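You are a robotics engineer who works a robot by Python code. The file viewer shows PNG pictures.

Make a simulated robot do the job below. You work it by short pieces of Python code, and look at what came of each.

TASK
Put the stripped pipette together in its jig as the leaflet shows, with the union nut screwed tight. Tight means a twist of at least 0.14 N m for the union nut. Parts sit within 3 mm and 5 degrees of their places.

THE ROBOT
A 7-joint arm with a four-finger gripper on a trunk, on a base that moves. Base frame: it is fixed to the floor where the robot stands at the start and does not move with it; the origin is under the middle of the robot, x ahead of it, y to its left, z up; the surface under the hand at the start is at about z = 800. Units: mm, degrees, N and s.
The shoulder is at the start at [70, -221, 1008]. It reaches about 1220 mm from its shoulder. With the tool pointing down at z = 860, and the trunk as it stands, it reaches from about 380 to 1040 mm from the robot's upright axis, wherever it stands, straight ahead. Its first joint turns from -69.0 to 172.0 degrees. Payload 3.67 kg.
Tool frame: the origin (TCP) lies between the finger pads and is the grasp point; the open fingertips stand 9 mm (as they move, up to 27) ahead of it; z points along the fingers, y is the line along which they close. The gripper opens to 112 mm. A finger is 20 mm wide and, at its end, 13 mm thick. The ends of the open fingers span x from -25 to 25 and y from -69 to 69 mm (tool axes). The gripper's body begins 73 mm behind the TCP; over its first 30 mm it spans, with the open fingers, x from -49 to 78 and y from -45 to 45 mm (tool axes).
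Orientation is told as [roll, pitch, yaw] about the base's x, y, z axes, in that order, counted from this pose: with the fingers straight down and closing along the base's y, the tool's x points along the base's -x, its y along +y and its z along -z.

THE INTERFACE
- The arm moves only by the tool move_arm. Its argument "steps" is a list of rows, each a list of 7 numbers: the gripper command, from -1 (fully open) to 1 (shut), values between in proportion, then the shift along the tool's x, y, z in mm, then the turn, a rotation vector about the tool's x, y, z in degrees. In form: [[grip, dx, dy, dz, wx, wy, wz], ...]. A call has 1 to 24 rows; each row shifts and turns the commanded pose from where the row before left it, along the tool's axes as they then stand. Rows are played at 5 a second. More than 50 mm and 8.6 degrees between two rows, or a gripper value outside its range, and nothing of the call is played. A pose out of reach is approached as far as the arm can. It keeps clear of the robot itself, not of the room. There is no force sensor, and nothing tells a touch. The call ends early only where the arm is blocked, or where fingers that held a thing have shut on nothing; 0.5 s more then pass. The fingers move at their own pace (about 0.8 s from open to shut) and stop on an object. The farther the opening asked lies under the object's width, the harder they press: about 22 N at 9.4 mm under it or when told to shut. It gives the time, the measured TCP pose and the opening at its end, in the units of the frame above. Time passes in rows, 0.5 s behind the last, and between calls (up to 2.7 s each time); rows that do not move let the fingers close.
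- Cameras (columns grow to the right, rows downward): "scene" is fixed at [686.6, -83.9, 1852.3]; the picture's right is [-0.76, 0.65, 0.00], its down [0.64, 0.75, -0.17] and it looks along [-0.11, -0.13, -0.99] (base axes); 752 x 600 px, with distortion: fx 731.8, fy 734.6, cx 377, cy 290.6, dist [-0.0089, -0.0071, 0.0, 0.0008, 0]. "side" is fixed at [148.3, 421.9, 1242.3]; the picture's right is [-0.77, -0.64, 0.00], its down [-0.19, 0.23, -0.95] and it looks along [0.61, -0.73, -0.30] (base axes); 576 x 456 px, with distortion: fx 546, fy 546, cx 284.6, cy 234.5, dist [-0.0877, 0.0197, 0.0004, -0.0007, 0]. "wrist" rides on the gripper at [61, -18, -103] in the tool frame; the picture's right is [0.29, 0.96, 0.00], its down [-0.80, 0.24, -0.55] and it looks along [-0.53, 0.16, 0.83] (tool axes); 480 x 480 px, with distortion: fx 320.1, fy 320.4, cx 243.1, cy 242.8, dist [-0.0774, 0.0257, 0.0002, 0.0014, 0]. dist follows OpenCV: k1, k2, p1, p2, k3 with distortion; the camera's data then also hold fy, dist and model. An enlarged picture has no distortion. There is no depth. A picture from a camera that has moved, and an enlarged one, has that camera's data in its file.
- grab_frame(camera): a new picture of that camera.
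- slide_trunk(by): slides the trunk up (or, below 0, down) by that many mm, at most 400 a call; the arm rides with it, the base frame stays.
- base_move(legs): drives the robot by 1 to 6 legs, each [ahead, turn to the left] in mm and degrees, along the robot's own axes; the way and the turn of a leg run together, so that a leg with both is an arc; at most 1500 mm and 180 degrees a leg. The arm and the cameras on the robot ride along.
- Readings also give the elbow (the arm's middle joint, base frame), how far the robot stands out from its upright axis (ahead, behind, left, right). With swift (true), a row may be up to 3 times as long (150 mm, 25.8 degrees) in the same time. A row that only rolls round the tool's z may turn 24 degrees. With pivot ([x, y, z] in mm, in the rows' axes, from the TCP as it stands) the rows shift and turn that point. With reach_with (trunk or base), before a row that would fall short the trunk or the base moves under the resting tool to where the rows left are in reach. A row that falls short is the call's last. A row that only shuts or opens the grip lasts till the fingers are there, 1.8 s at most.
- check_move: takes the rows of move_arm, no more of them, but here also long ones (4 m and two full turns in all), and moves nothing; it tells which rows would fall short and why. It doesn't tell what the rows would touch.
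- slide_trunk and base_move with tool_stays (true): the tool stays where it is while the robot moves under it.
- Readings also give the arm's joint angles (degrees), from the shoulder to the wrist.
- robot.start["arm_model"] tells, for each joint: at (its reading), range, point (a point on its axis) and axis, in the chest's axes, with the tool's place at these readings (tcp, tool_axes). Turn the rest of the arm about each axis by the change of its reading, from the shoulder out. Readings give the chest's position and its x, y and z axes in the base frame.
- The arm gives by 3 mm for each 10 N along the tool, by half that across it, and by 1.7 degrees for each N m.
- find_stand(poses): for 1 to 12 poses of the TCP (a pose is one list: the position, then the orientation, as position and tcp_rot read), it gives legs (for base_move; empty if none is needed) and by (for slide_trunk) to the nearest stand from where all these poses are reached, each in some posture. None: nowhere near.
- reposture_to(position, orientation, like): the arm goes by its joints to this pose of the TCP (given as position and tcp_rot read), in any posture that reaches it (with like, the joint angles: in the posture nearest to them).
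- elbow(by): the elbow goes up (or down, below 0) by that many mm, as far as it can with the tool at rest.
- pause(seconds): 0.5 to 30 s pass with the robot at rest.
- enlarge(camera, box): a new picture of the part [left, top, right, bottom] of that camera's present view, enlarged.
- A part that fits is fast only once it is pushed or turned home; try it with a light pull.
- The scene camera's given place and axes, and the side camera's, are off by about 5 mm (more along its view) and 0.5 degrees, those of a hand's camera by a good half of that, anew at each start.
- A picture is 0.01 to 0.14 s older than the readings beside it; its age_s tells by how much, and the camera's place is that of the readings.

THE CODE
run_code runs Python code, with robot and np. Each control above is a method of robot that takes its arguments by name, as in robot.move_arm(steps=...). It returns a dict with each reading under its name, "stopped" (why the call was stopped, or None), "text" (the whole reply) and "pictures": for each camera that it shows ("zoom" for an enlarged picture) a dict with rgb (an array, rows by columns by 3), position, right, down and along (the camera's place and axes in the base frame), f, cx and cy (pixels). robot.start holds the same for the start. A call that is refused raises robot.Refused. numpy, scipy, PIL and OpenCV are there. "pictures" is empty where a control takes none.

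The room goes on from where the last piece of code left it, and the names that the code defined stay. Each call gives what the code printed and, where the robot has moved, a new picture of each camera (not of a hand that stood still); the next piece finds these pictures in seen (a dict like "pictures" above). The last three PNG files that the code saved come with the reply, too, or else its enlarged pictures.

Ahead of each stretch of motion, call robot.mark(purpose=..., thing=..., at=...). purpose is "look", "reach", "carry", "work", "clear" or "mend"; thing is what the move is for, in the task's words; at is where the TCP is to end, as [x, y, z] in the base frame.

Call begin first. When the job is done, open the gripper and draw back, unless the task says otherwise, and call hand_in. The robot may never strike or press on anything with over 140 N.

Request:
begin()

```text
The code runs in /workdir/runs/start0.
t: 0.0
position: [577.8, 147.6, 1143.0]
tcp_rot: [0.0, 0.0, 0.1]
finger_gap: 112.0
joint angles: [166.1, -5.7, 38.2, 96.3, -4.5, -69.2, 40.0]
elbow: [220.4, -148.8, 1501.0]
trunk travel left (down, up): [-456.0, 384.0]
robot x, y, heading: [-1.2, -1.9, -0.0]
stands out: [642.0, 280.0, 300.0, 300.0]
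chest position: [-0.9, -0.1, 1007.8]
chest axes: [[1.0, 0.0, -0.0001], [0.0, 1.0, 0.0001], [0.0001, -0.0001, 1.0]]
at 0 s; pictures: scene, wrist, side
```

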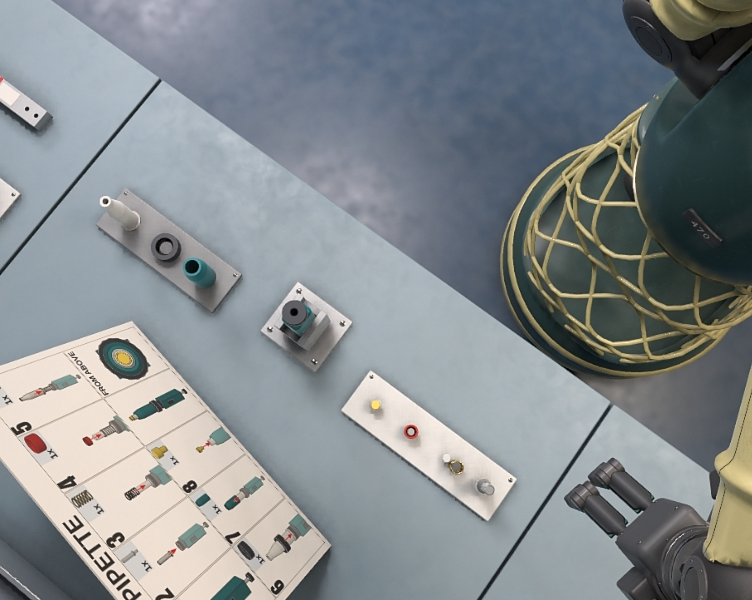

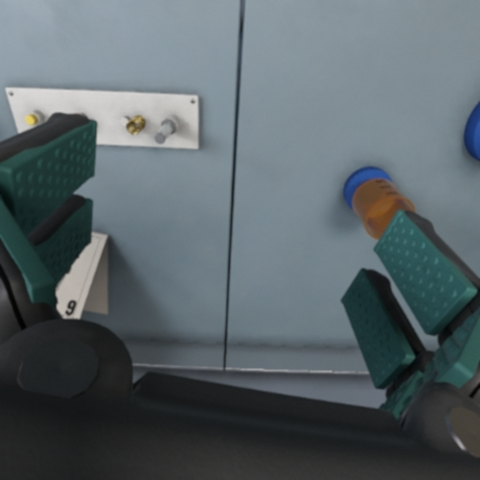

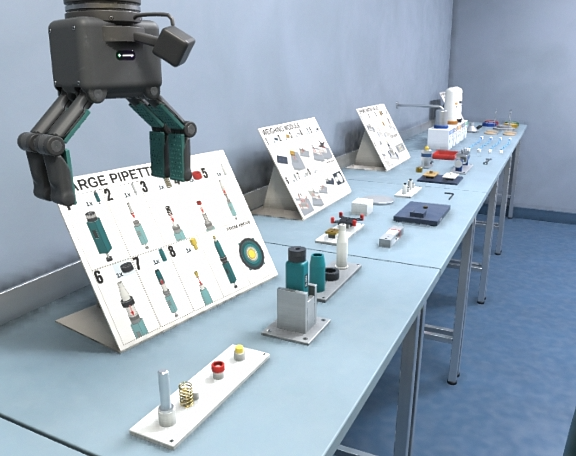

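```python
from PIL import Image
import cv2
print(robot.start.keys())
print(robot.start['arm_model'])
def save(p,name): Image.fromarray(p['rgb'] if isinstance(p,dict) else p).save(name)
r=robot.enlarge(camera='side',box=[50,140,290,360]); print(r['text']); save(r['pictures']['zoom'],'a.png')
r=robot.enlarge(camera='scene',box=[0,310,340,600]); p=r['pictures']['zoom']; print({k:v for k,v in p.items() if k!='rgb'}, p['rgb'].shape); save(p,'b.png')
```

```text
dict_keys(['stopped', 'text', 't', 'position', 'tcp_rot', 'finger_gap', 'joint angles', 'elbow', 'trunk travel left (down, up)', 'robot x, y, heading', 'stands out', 'chest position', 'chest axes', 'pictures', 'arm_model'])
{'at': [166.05, -5.73, 38.19, 96.34, -4.47, -69.23, 39.96], 'range': [[-66.0, 170.0], [-23.0, 147.0], [-147.0, 147.0], [2.0, 144.0], [-164.0, 164.0], [-115.0, 115.0], [-172.0, 172.0]], 'point': [[69.9, -136.1, 0.1], [69.9, -221.4, 0.1], [107.3, -205.8, 150.8], [221.8, -146.9, 493.2], [343.7, -48.5, 472.8], [577.7, 147.4, 357.1], [577.7, 147.4, 302.1]], 'axis': [[0.0, -1.0, 0.0001], [0.9706, 0.0, -0.2409], [0.2397, 0.1, 0.9657], [-0.619, 0.782, 0.0727], [0.7169, 0.6004, -0.3544], [0.6422, -0.7666, 0.0002], [0.0003, -0.0001, -1.0]], 'slides': [False, False, False, False, False, False, False], 'tcp': [577.7, 147.4, 135.6], 'tool_axes': [[-1.0, 0.0002, -0.0003], [0.0002, 1.0, -0.0001], [0.0003, -0.0001, -1.0]]}
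2.03 times; it has an f, cx and cy of its own
{'position': array([ 686.6,  -83.9, 1852.3]), 'right': array([-0.7609,  0.6488,  0.    ]), 'down': array([ 0.6392,  0.7497, -0.1713]), 'along': array([-0.1111, -0.1303, -0.9852]), 'f': 1507.5, 'cx': 805.0, 'cy': -39.9, 'age_s': 0.127} (599, 752, 3)
at 0 s; pictures: a.png, b.png
```

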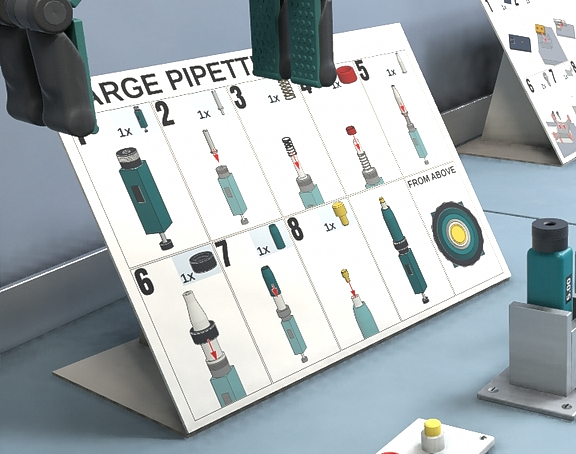

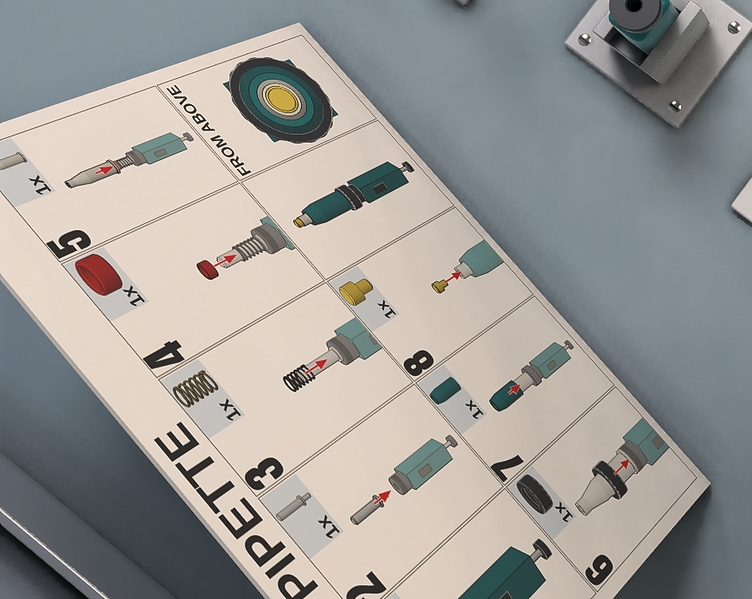

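```python
def zoom(cam,box,name=None):
    r=robot.enlarge(camera=cam,box=box); p=r['pictures']['zoom']
    if name: save(p,name)
    return p
def rot(p,name,ang):
    Image.fromarray(p['rgb']).rotate(ang,expand=True,resample=Image.BICUBIC).save(name)
rot(zoom('scene',[90,470,235,600]),'a.png',-120)
rot(zoom('scene',[10,370,160,490]),'b.png',-120)
rot(zoom('scene',[170,450,320,580]),'c.png',-120)
```

```text
at 0 s; pictures: a.png, b.png, c.png
```

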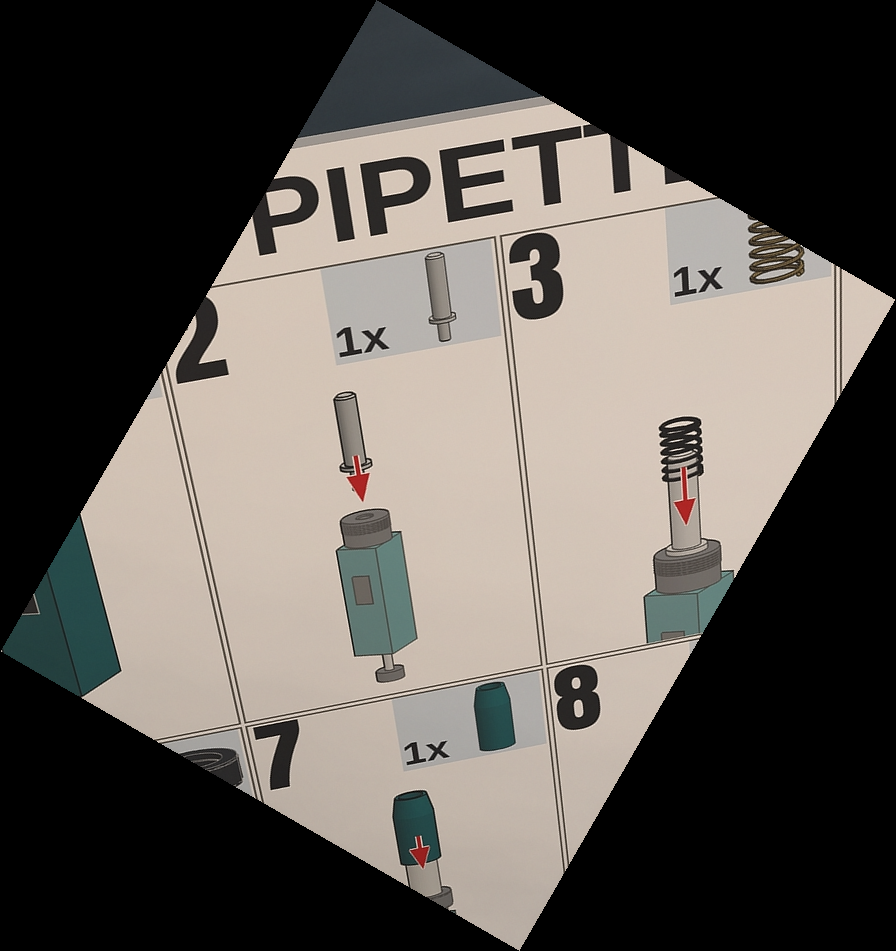

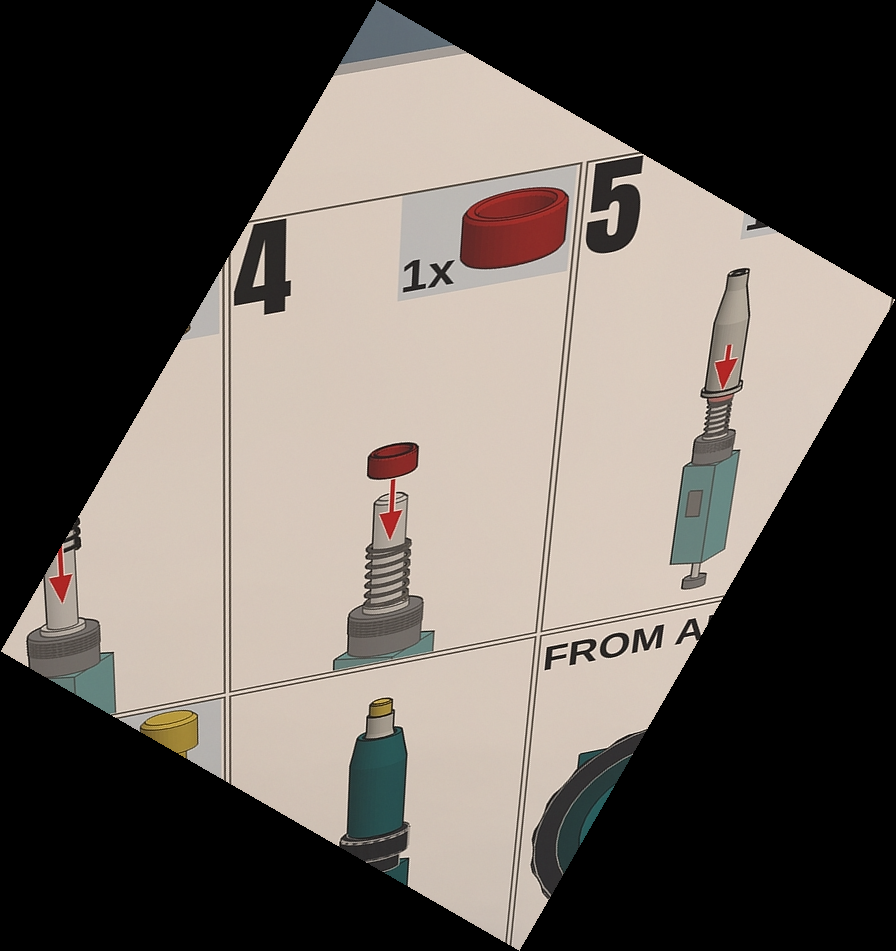

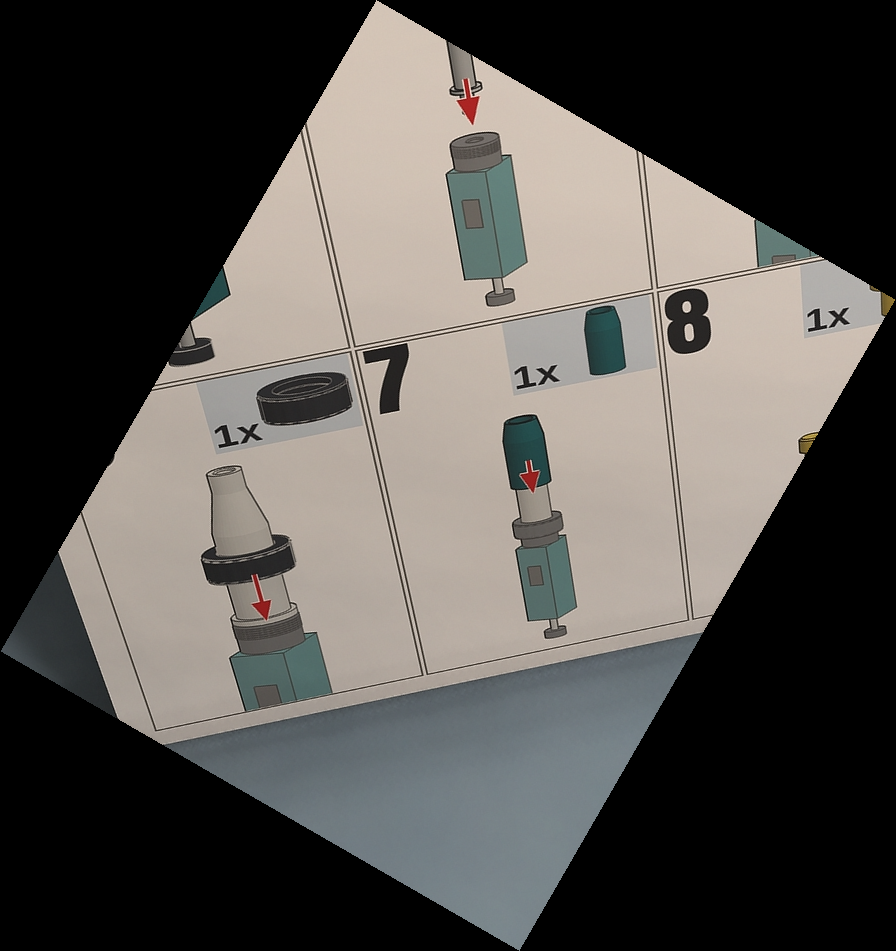

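```python
S1=zoom('side',[135,355,235,440],'a.png')
S2=zoom('side',[190,325,280,400],'b.png')
S3=zoom('side',[250,215,390,350],'c.png')
```

```text
at 0 s; pictures: a.png, b.png, c.png
```

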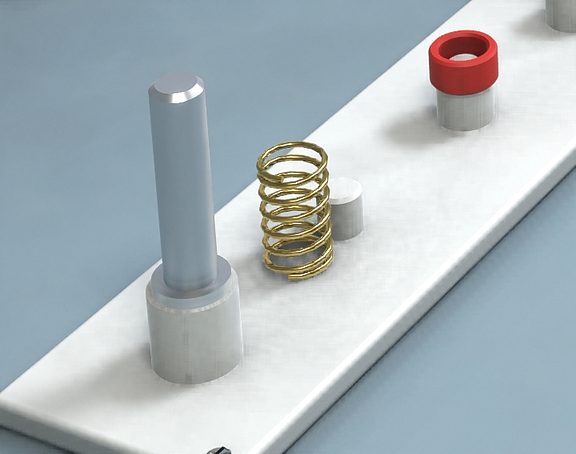

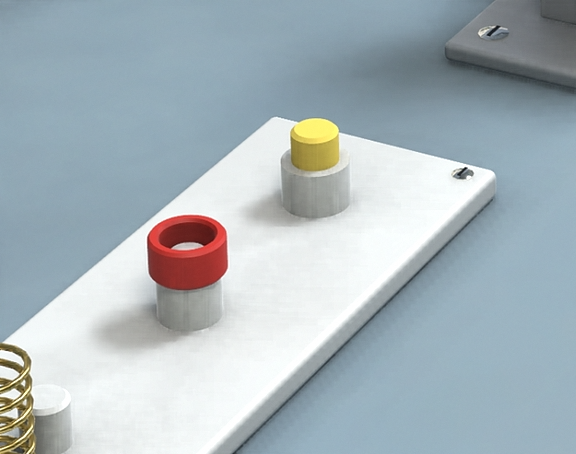

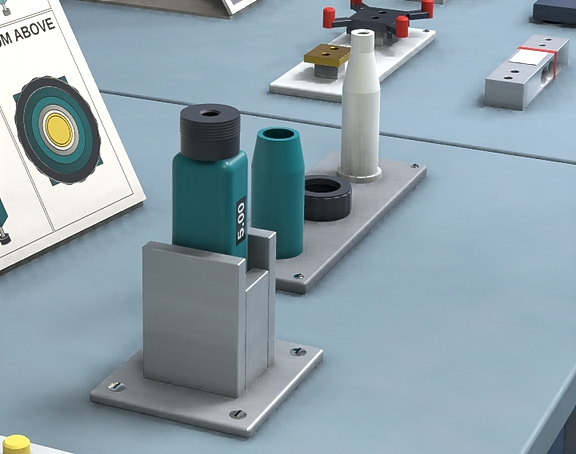

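```python
C1=zoom('scene',[350,380,520,516],'a.png')
C2=zoom('scene',[245,275,370,375],'b.png')
C3=zoom('scene',[85,180,250,315],'c.png')
```

```text
at 0 s; pictures: a.png, b.png, c.png
```

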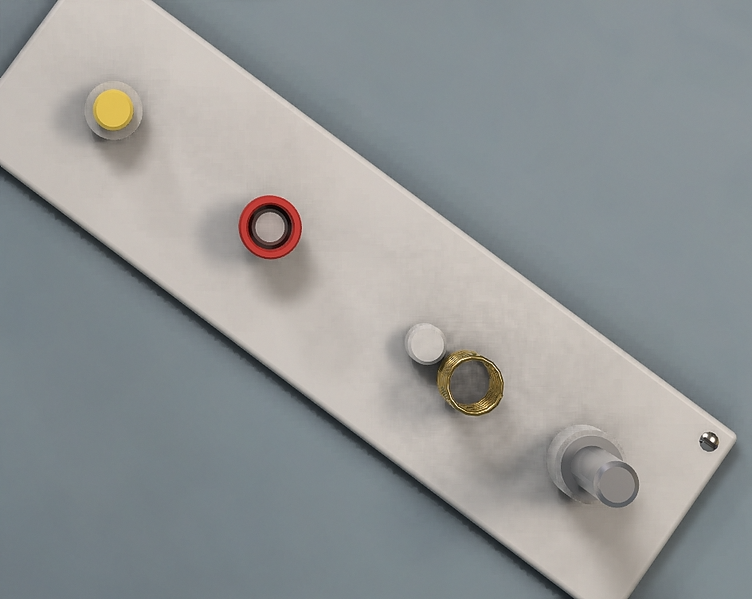

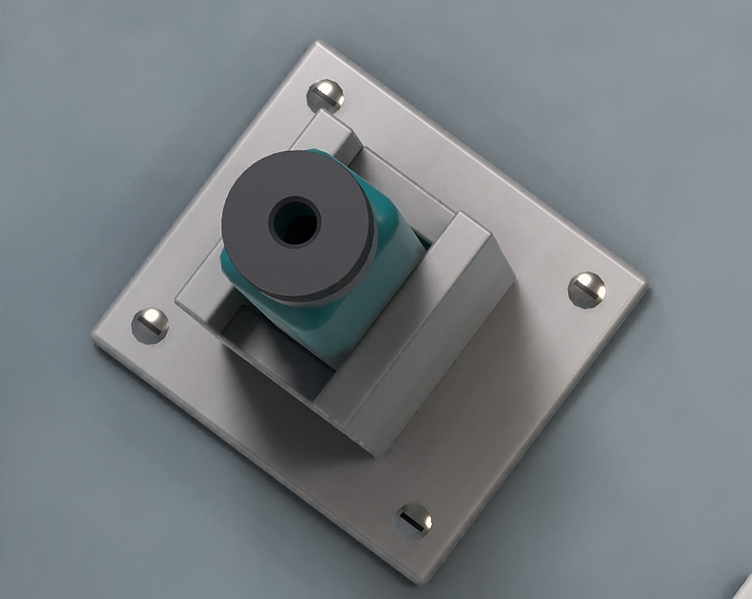

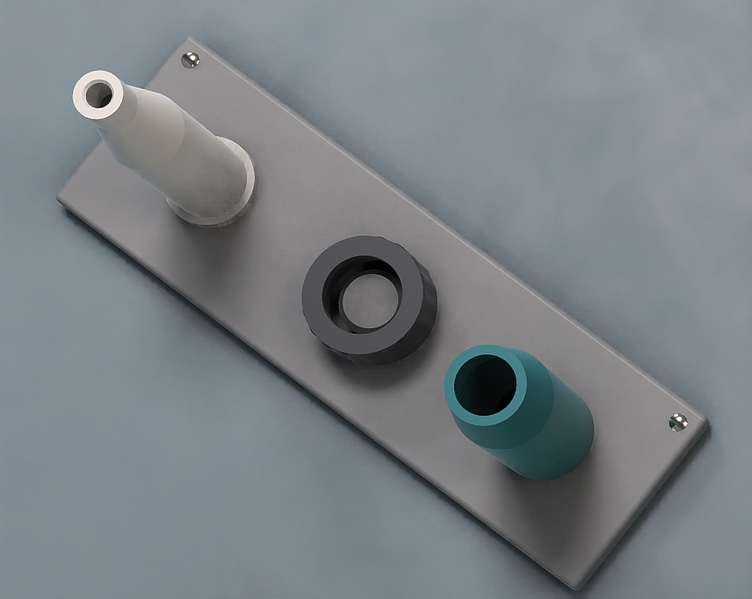

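```python
np.set_printoptions(precision=2,suppress=True)
def ray(p,u,v):
    d=np.array(p['along'])+np.array(p['right'])*(u-p['cx'])/p['f']+np.array(p['down'])*(v-p['cy'])/p.get('fy',p['f'])
    return np.array(p['position'],float),d/np.linalg.norm(d)
def tri(*obs):
    A=np.zeros((3,3));b=np.zeros(3);R=[ray(*o) for o in obs]
    for o,d in R:
        M=np.eye(3)-np.outer(d,d);A+=M;b+=M@o
    X=np.linalg.solve(A,b)
    return X,[ (np.eye(3)-np.outer(d,d))@(X-o) for o,d in R][0]
def proj(p,X):
    d=np.array(X)-p['position'];z=d@p['along']
    return np.array([p['cx']+p['f']*(d@p['right'])/z,p['cy']+p.get('fy',p['f'])*(d@p['down'])/z])
def onz(p,u,v,z):
    o,d=ray(p,u,v);return o+d*(z-o[2])/d[2]
F={'piston':((S1,176,85),(C1,618,485)),'spring':((S1,293,157),(C1,473,385)),'ring':((S2,188,232),(C1,270,228)),'filter':((S2,315,130),(C1,113,109)),
'body':((S3,210,113),(C2,294,222)),'cone':((S3,362,33),(C3,98,95)),'sleeve':((S3,278,134),(C3,485,385)),'nut':((S3,322,185),(C3,361,295)),
'j1':((S3,298,351),(C2,325,96)),'j2':((S3,238,414),(C2,587,290)),'j3':((S3,116,386),(C2,413,521)),'t1':((S3,298,276),(C3,678,422)),'t2':((S3,415,166),(C3,190,60)),'w1':((S1,219,452),(C1,709,441)),'peg':((S1,341,188),(C1,426,344))}
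for k,o in F.items(): print(k,*tri(*o))
for p in (S1,S2,S3,C1,C2,C3): print(p['f'],p['cx'],p['cy'],p['rgb'].shape)
print({k:v for k,v in robot.start['pictures']['wrist'].items() if k!='rgb'})
W1=zoom('wrist',[110,85,210,160],'a.png')
W2=zoom('wrist',[0,70,90,160],'b.png')
print({k:v for k,v in W1.items() if k!='rgb'})
```

```text
piston [632.98  75.03 888.06] [2.58 3.15 0.39]
spring [644.59  32.5  842.7 ] [2.4  2.78 0.23]
ring [660.85 -42.25 834.12] [2.21 2.38 0.05]
filter [ 674.66 -100.9   831.46] [ 1.73  1.77 -0.04]
body [ 680.49 -250.75  948.22] [ 0.68  0.59 -0.11]
cone [ 779.65 -537.97  906.09] [-0.41 -0.31  0.11]
sleeve [ 746.69 -400.4   881.22] [ 0.25  0.2  -0.05]
nut [ 762.02 -468.75  824.75] [ 0.69  0.54 -0.15]
j1 [ 654.73 -294.99  809.25] [ 0.52  0.43 -0.1 ]
j2 [ 636.54 -218.38  809.96] [ 0.97  0.84 -0.15]
j3 [ 703.15 -203.15  809.3 ] [ 1.06  1.   -0.1 ]
t1 [ 710.71 -373.1   809.7 ] [ 0.3   0.25 -0.06]
t2 [ 758.37 -575.2   807.83] [-0.14 -0.1   0.04]
w1 [598.72  95.76 815.94] [2.57 3.07 0.33]
peg [646.72  15.94 824.34] [2.43 2.76 0.19]
2814.5 808.7 -624.0 (454, 576, 3)
3242.1 585.2 -538.5 (454, 576, 3)
1824.9 168.5 65.4 (454, 576, 3)
3231.8 119.8 -393.5 (599, 752, 3)
4398.9 793.8 93.3 (599, 752, 3)
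3251.7 1308.8 490.8 (599, 752, 3)
{'position': array([ 515.8,  128. , 1245.8]), 'right': array([-0.29,  0.96,  0.  ]), 'down': array([0.8 , 0.24, 0.55]), 'along': array([ 0.53,  0.16, -0.83]), 'f': 320.1, 'cx': 243.1, 'cy': 242.8, 'fy': 320.4, 'dist': array([-0.08,  0.03,  0.  ,  0.  ,  0.  ]), 'model': 'radial', 'age_s': 0.023}
{'position': array([ 515.8,  128. , 1245.8]), 'right': array([-0.29,  0.96,  0.  ]), 'down': array([0.8 , 0.24, 0.55]), 'along': array([ 0.53,  0.16, -0.83]), 'f': 1474.3, 'cx': 633.3, 'cy': 806.2, 'age_s': 0.023}
at 0 s; pictures: a.png, b.png
```

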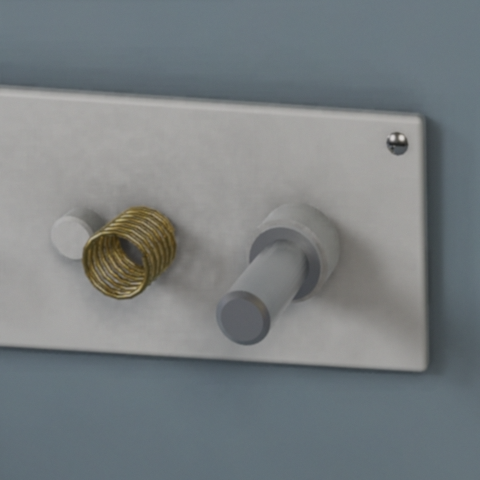

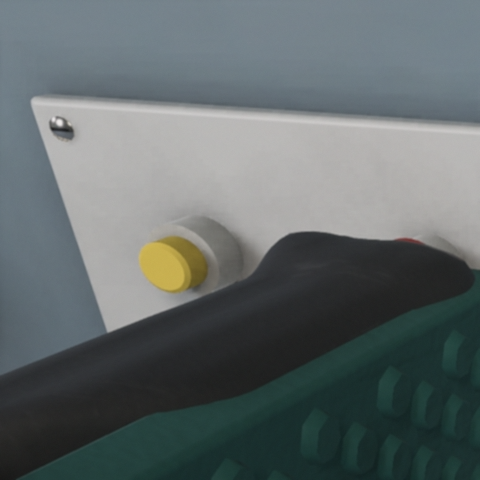

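```python
G1=zoom('side',[10,80,210,220],'a.png')
G2=zoom('scene',[550,440,700,560],'b.png')
G3=zoom('wrist',[300,190,480,420],'c.png')
p=robot.start['pictures']['wrist']
np.set_printoptions(precision=4,suppress=True)
print({k:v for k,v in p.items() if k!='rgb'})
print({k:v for k,v in robot.start['pictures']['side'].items() if k!='rgb'})
r=robot.grab_frame(camera='wrist'); print(r.keys(), r['text'])
```

```text
{'position': array([ 515.8,  128. , 1245.8]), 'right': array([-0.2889,  0.9574,  0.0002]), 'down': array([0.7967, 0.2403, 0.5545]), 'along': array([ 0.5308,  0.1605, -0.8322]), 'f': 320.1, 'cx': 243.1, 'cy': 242.8, 'fy': 320.4, 'dist': array([-0.0774,  0.0257,  0.0002,  0.0014,  0.    ]), 'model': 'radial', 'age_s': 0.023}
{'position': array([ 148.3,  421.9, 1242.3]), 'right': array([-0.7698, -0.6383,  0.    ]), 'down': array([-0.1912,  0.2306, -0.9541]), 'along': array([ 0.609 , -0.7344, -0.2995]), 'f': 546.0, 'cx': 284.6, 'cy': 234.5, 'fy': 546.0, 'dist': array([-0.0877,  0.0197,  0.0004, -0.0007,  0.    ]), 'model': 'radial', 'age_s': 0.095}
dict_keys(['stopped', 'text', 'taken', 'pictures']) taken
at 0 s; pictures: a.png, b.png, c.png
```

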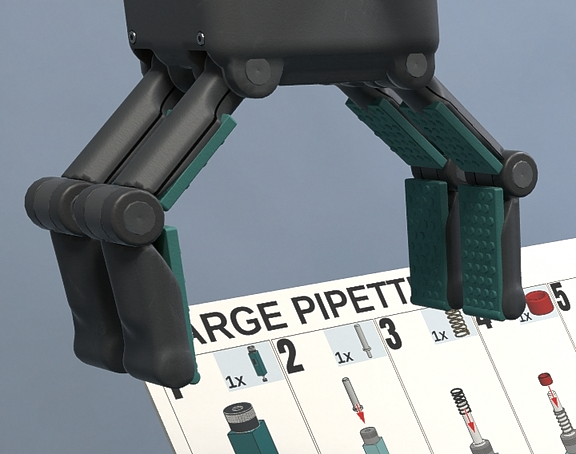

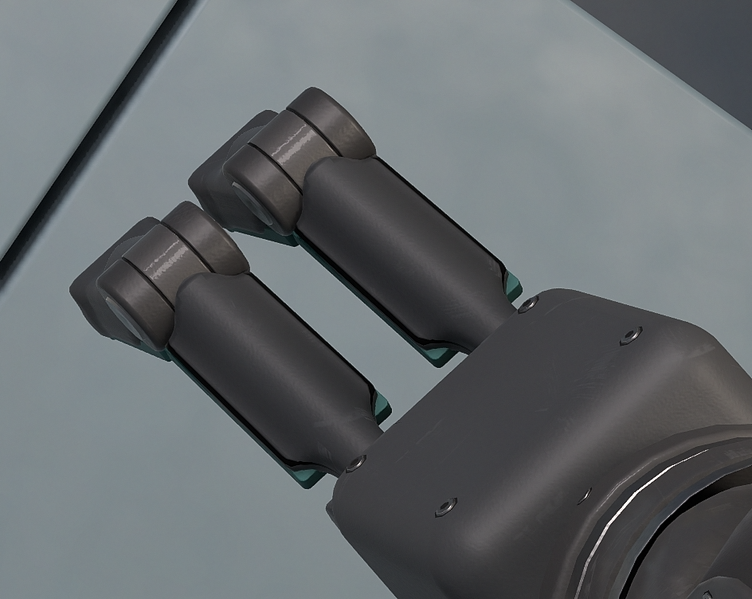

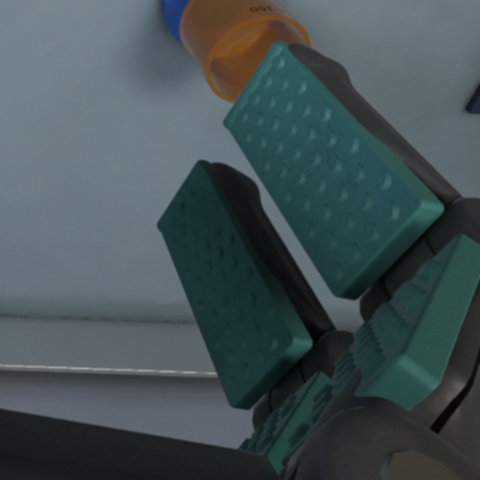

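```python
S4=zoom('side',[272,216,368,292],'a.png')
C4=zoom('scene',[85,165,210,265],'b.png')
L1=zoom('scene',[110,365,235,465]); rot(L1,'c.png',-120)
def big(p,box,name,s=3):
    im=Image.fromarray(p['rgb'] if isinstance(p,dict) else p).crop(box); im=im.resize((im.width*s,im.height*s),Image.BICUBIC); im.save(name)
big(S4,(80,20,520,454),'a.png',2)
from scipy.spatial.transform import Rotation as Rot
R0=np.diag([-1.,1,-1])
def Rt(rpy): return Rot.from_euler('xyz',rpy,degrees=True).as_matrix()@R0
P0=np.array(robot.start['position']);Rs=Rt(robot.start['tcp_rot'])
for uv in [(277,42),(223,122),(200,160),(157,224),(425,200),(337,297),(300,338),(231,405)]:
    o,d=ray(G3,*uv);o=Rs.T@(o-P0);d=Rs.T@d
    print(uv,o+d*(56-o[1])/d[1])
print(S4['f'],S4['cx'],S4['cy'])
```

```text
(277, 42) [24.2544 56.      7.5432]
(223, 122) [ 4.0123 56.      8.2464]
(200, 160) [-6.282  56.      7.8042]
(157, 224) [-26.9093  56.       8.3904]
(425, 200) [ 25.1046  56.     -38.9243]
(337, 297) [  5.3974  56.     -39.2296]
(300, 338) [ -4.4014  56.     -39.4066]
(231, 405) [-24.9093  56.     -38.5458]
3253.2 76.2 110.5
at 0 s; pictures: b.png, c.png, a.png
```

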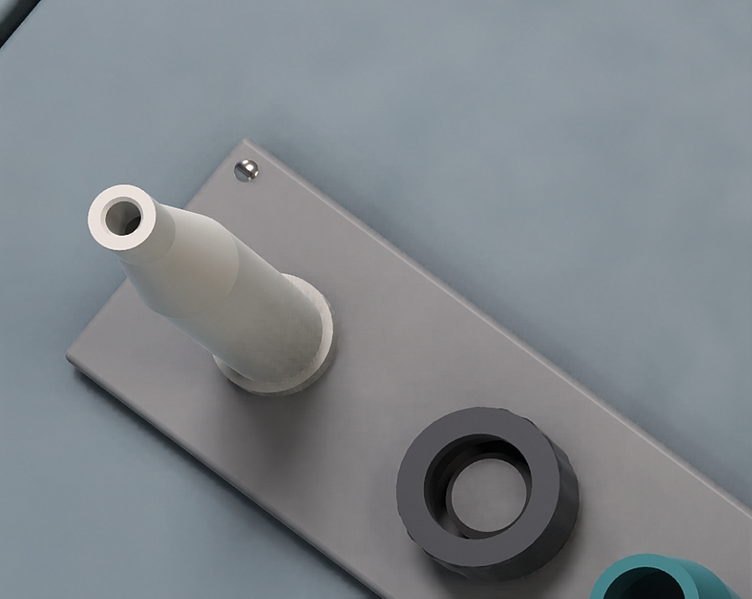

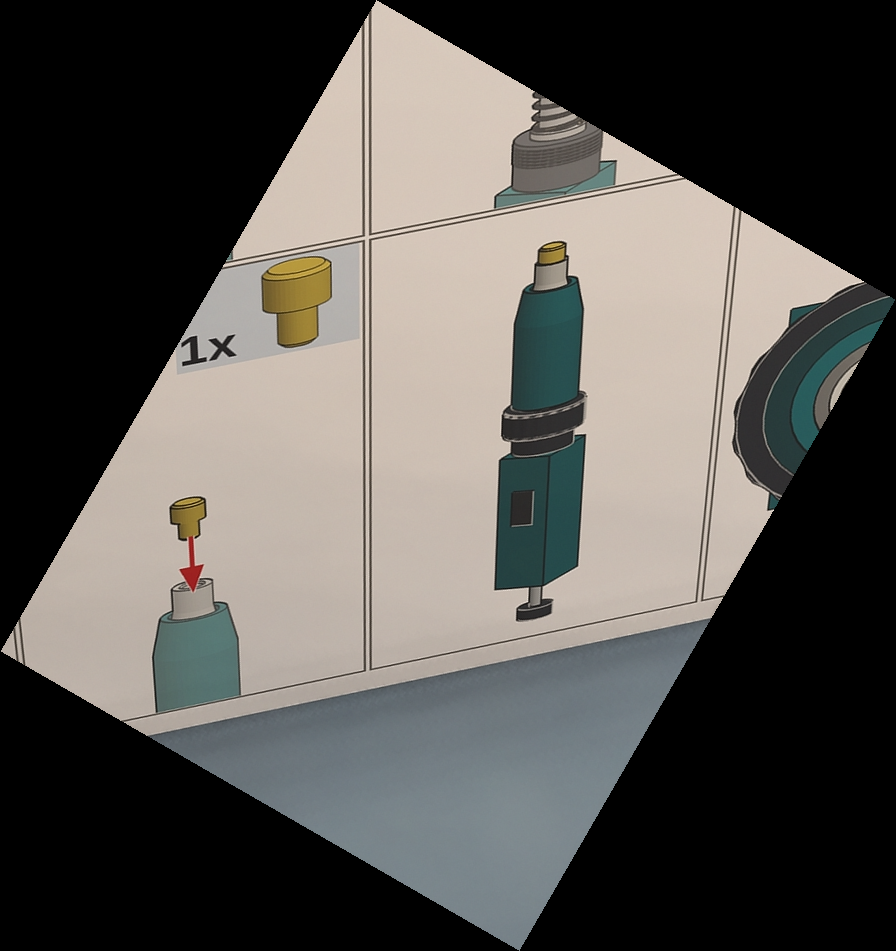

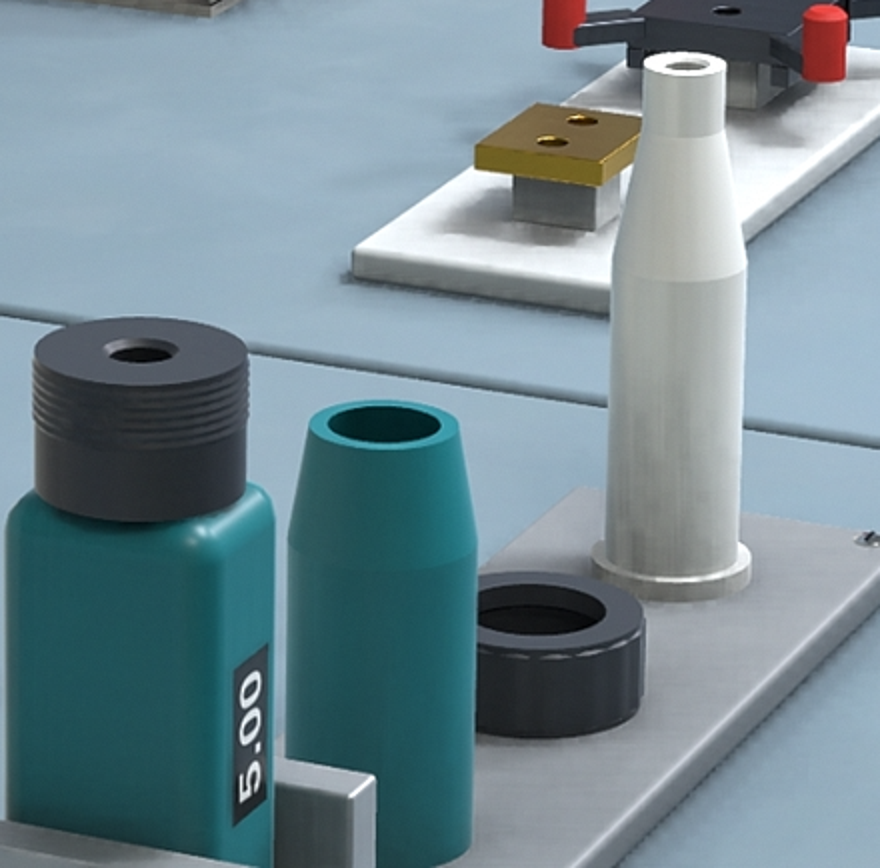

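```python
from scipy.optimize import least_squares
from scipy.ndimage import map_coordinates, gaussian_filter
np.set_printoptions(precision=2,suppress=True)
def projN(p,X):
    d=np.atleast_2d(X)-p['position'];z=d@p['along']
    return np.stack([p['cx']+p['f']*(d@p['right'])/z,p['cy']+p.get('fy',p['f'])*(d@p['down'])/z],1)
def circ(c,r,n=72):
    a=np.linspace(0,2*np.pi,n,endpoint=False);return np.array(c)+r*np.stack([np.cos(a),np.sin(a),0*a],1)
def fitc(p,u,v,z,r,w=4,it=3,vis=None):
    im=gaussian_filter(p['rgb'].astype(float),(0.8,0.8,0));c=onz(p,u,v,z)
    for k in range(it):
        q=projN(p,circ(c,r));t=np.roll(q,-1,0)-np.roll(q,1,0);n=np.stack([t[:,1],-t[:,0]],1);n/=np.linalg.norm(n,axis=1)[:,None]
        s=np.arange(-w,w+.01,.2);pts=q[:,None]+n[:,None]*s[None,:,None]
        val=np.stack([map_coordinates(im[...,ch],[pts[...,1],pts[...,0]],order=3) for ch in range(3)],-1)
        g=np.linalg.norm(np.gradient(val,axis=1),axis=-1);j=g.argmax(1);gm=g.max(1)
        ok=(j>0)&(j<len(s)-1)&(gm>0.2*np.percentile(gm,80))
        e=pts[np.arange(len(j)),j][ok];E=np.array([onz(p,a,b,z) for a,b in e])
        sol=least_squares(lambda x:np.hypot(E[:,0]-x[0],E[:,1]-x[1])-x[2],[c[0],c[1],r],loss='cauchy',f_scale=0.1)
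        c=np.array([sol.x[0],sol.x[1],z]);r=sol.x[2];w=max(2,w*0.7)
    return proj(p,c),2*r,np.median(abs(sol.fun)),ok.sum()
for nm,p,u,v,z,r in [('piston',C1,618,485,886,6.8),('ring',C1,270,228,833,9.8),('ringin',C1,270,228,833,7),('filter',C1,113,109,831,6.3),('spring',C1,473,385,840,9.6),('springin',C1,473,385,840,7.8),
 ('body',C2,294,222,948,15),('bodych',C2,294,222,948,5.3),('bodyhole',C2,294,222,947,4.3),('cone',C4,122,217,906,7.5),('conech',C4,122,217,906,5),('conehole',C4,123,218,905,4),('sleeve',C3,485,385,881,12.5),('sleevein',C3,485,385,881,9.5),('nut',C4,478,487,824,19.5),('nutin',C4,478,487,824,13)]:
    print(nm,fitc(p,u,v,z,r,w=2.5))
def hz(p,u,v,xy):
    # height & lateral offset of pixel on the vertical plane through xy facing camera
    o,d=ray(p,u,v);n=np.array([xy[0]-o[0],xy[1]-o[1],0]);n/=np.linalg.norm(n)
    X=o+d*((np.array([xy[0],xy[1],0])-o)@n)/(d@n)
    return np.array([(X[:2]-xy[:2])@np.array([n[1],-n[0]]),X[2]])
f4=lambda u,v:(80+u/2,20+v/2)
print('cone',[hz(S4,*f4(*a),np.array([779.6,-538])) for a in [(643,65),(727,65),(643,125),(725,125),(611,263),(748,263),(608,555),(741,555),(591,560),(752,560),(750,578)]])
print('sleeve',[hz(S4,*f4(*a),np.array([746.7,-400.4])) for a in [(308,425),(459,425),(288,540),(478,540),(472,845)]])
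print('body',[hz(S4,*f4(*a),np.array([680.5,-250.7])) for a in [(34,350),(247,350),(32,415),(250,415),(35,485),(246,485)]])
print('nut',[hz(S4,*f4(*a),np.array([762,-468.7])) for a in [(643,610),(648,620),(643,700)]])
print('piston',[hz(S1,*a,np.array([633,75])) for a in [(176,83),(148,92),(204,88),(163,281),(216,277),(152,277),(229,272),(153,286),(231,281),(147,294),(239,290),(154,362),(243,356)]])
print('spring',[hz(S1,*a,np.array([644.6,32.5])) for a in [(257,160),(328,157),(264,262),(334,258)]])
print('ring',[hz(S2,*a,np.array([660.8,-42.2])) for a in [(188,232),(147,236),(228,234),(150,273),(228,271),(157,314),(224,312)]])
print('filter',[hz(S2,*a,np.array([674.7,-101])) for a in [(315,129),(290,133),(339,133),(291,160),(339,160),(281,161),(350,161),(282,202),(349,202)]])
```

```text
piston (array([615.89, 484.04]), np.float64(13.17451139057351), np.float64(0.012312134975620115), np.int64(58))
ring (array([269.77, 227.01]), np.float64(19.490170030702522), np.float64(0.03962557192927818), np.int64(72))
ringin (array([269.38, 226.87]), np.float64(13.519332382973545), np.float64(0.02495519131093582), np.int64(60))
filter (array([112.69, 109.57]), np.float64(12.561982701673024), np.float64(0.018437444554807225), np.int64(72))
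spring (array([474.26, 385.36]), np.float64(17.970225306709466), np.float64(0.050733325693466114), np.int64(41))
springin (array([473.93, 385.69]), np.float64(16.503037599179784), np.float64(0.051529198853813796), np.int64(58))
body (array([294.54, 222.62]), np.float64(30.560674692921804), np.float64(0.036271668973595794), np.int64(67))
bodych (array([294.31, 222.31]), np.float64(11.075716592239825), np.float64(0.0121122978925019), np.int64(72))
bodyhole (array([294.89, 222.95]), np.float64(9.002934858077348), np.float64(0.011121295287602972), np.int64(72))
cone (array([121.42, 217.05]), np.float64(15.2142714284497), np.float64(0.012196489118823983), np.int64(72))
conech (array([121.42, 217.1 ]), np.float64(9.627740334647282), np.float64(0.005796732655335646), np.int64(31))
conehole (array([122.78, 218.13]), np.float64(7.953046567470307), np.float64(0.014277827618257355), np.int64(72))
sleeve (array([484.92, 384.83]), np.float64(25.264264557044545), np.float64(0.022828314048419784), np.int64(69))
sleevein (array([484.82, 384.77]), np.float64(19.02550535222785), np.float64(0.020247436987943068), np.int64(72))
nut (array([477.43, 486.24]), np.float64(39.36928669123796), np.float64(0.040397182924788666), np.int64(69))
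nutin (array([477.41, 486.28]), np.float64(26.0918146092293), np.float64(0.016730093636519783), np.int64(68))
cone [array([ -7.72, 905.83]), array([  7.55, 906.32]), array([ -7.38, 894.36]), array([  7.57, 894.86]), array([-12.47, 867.51]), array([ 12.68, 868.42]), array([-11.4 , 809.93]), array([ 13.36, 810.96]), array([-14.54, 808.79]), array([ 15.44, 810.05]), array([ 15.19, 806.44])]
sleeve [array([-12.04, 881.1 ]), array([ 12.9 , 881.66]), array([-15.07, 860.72]), array([ 16.48, 861.46]), array([ 16.69, 806.57])]
body [array([-13.88, 948.34]), array([ 15.78, 948.58]), array([-14.14, 938.74]), array([ 16.31, 938.99]), array([-13.7 , 928.34]), array([ 15.87, 928.59])]
nut [array([ 19.1 , 825.08]), array([ 20.04, 823.22]), array([ 19.61, 807.98])]
piston [array([  4.08, 888.01]), array([ -2.39, 886.64]), array([ 10.35, 885.7 ]), array([ -2.43, 835.29]), array([  9.92, 834.19]), array([ -4.88, 836.84]), array([ 13.04, 835.03]), array([ -4.82, 834.33]), array([ 13.35, 832.45]), array([ -6.35, 832.38]), array([ 15.07, 829.62]), array([ -6.03, 813.22]), array([ 14.91, 810.96])]
spring [array([ -5.22, 842.71]), array([ 12.33, 841.17]), array([ -5.19, 812.91]), array([ 12.34, 811.51])]
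ring [array([  3.25, 834.09]), array([ -6.49, 833.83]), array([ 12.73, 832.74]), array([ -6.18, 823.75]), array([ 12.4 , 822.68]), array([ -4.96, 812.4 ]), array([ 11.07, 811.52])]
filter [array([  2.44, 831.74]), array([ -3.94, 830.94]), array([  8.52, 830.27]), array([ -3.9 , 823.19]), array([  8.34, 822.52]), array([ -6.45, 823.04]), array([ 11.15, 822.08]), array([ -6.53, 811.2 ]), array([ 10.63, 810.23])]
at 0 s; pictures: none, as the robot has not moved
```

```python
G4=zoom('side',[122,118,218,194]); big(G4,(120,20,460,440),'a.png',2)
G5=zoom('wrist',[0,95,160,295]); big(G5,(0,0,480,480),'b.png',2)
G6=zoom('side',[60,60,180,155]); big(G6,(0,0,576,454),'c.png',2)
```

```text
at 0 s; pictures: a.png, b.png, c.png
```

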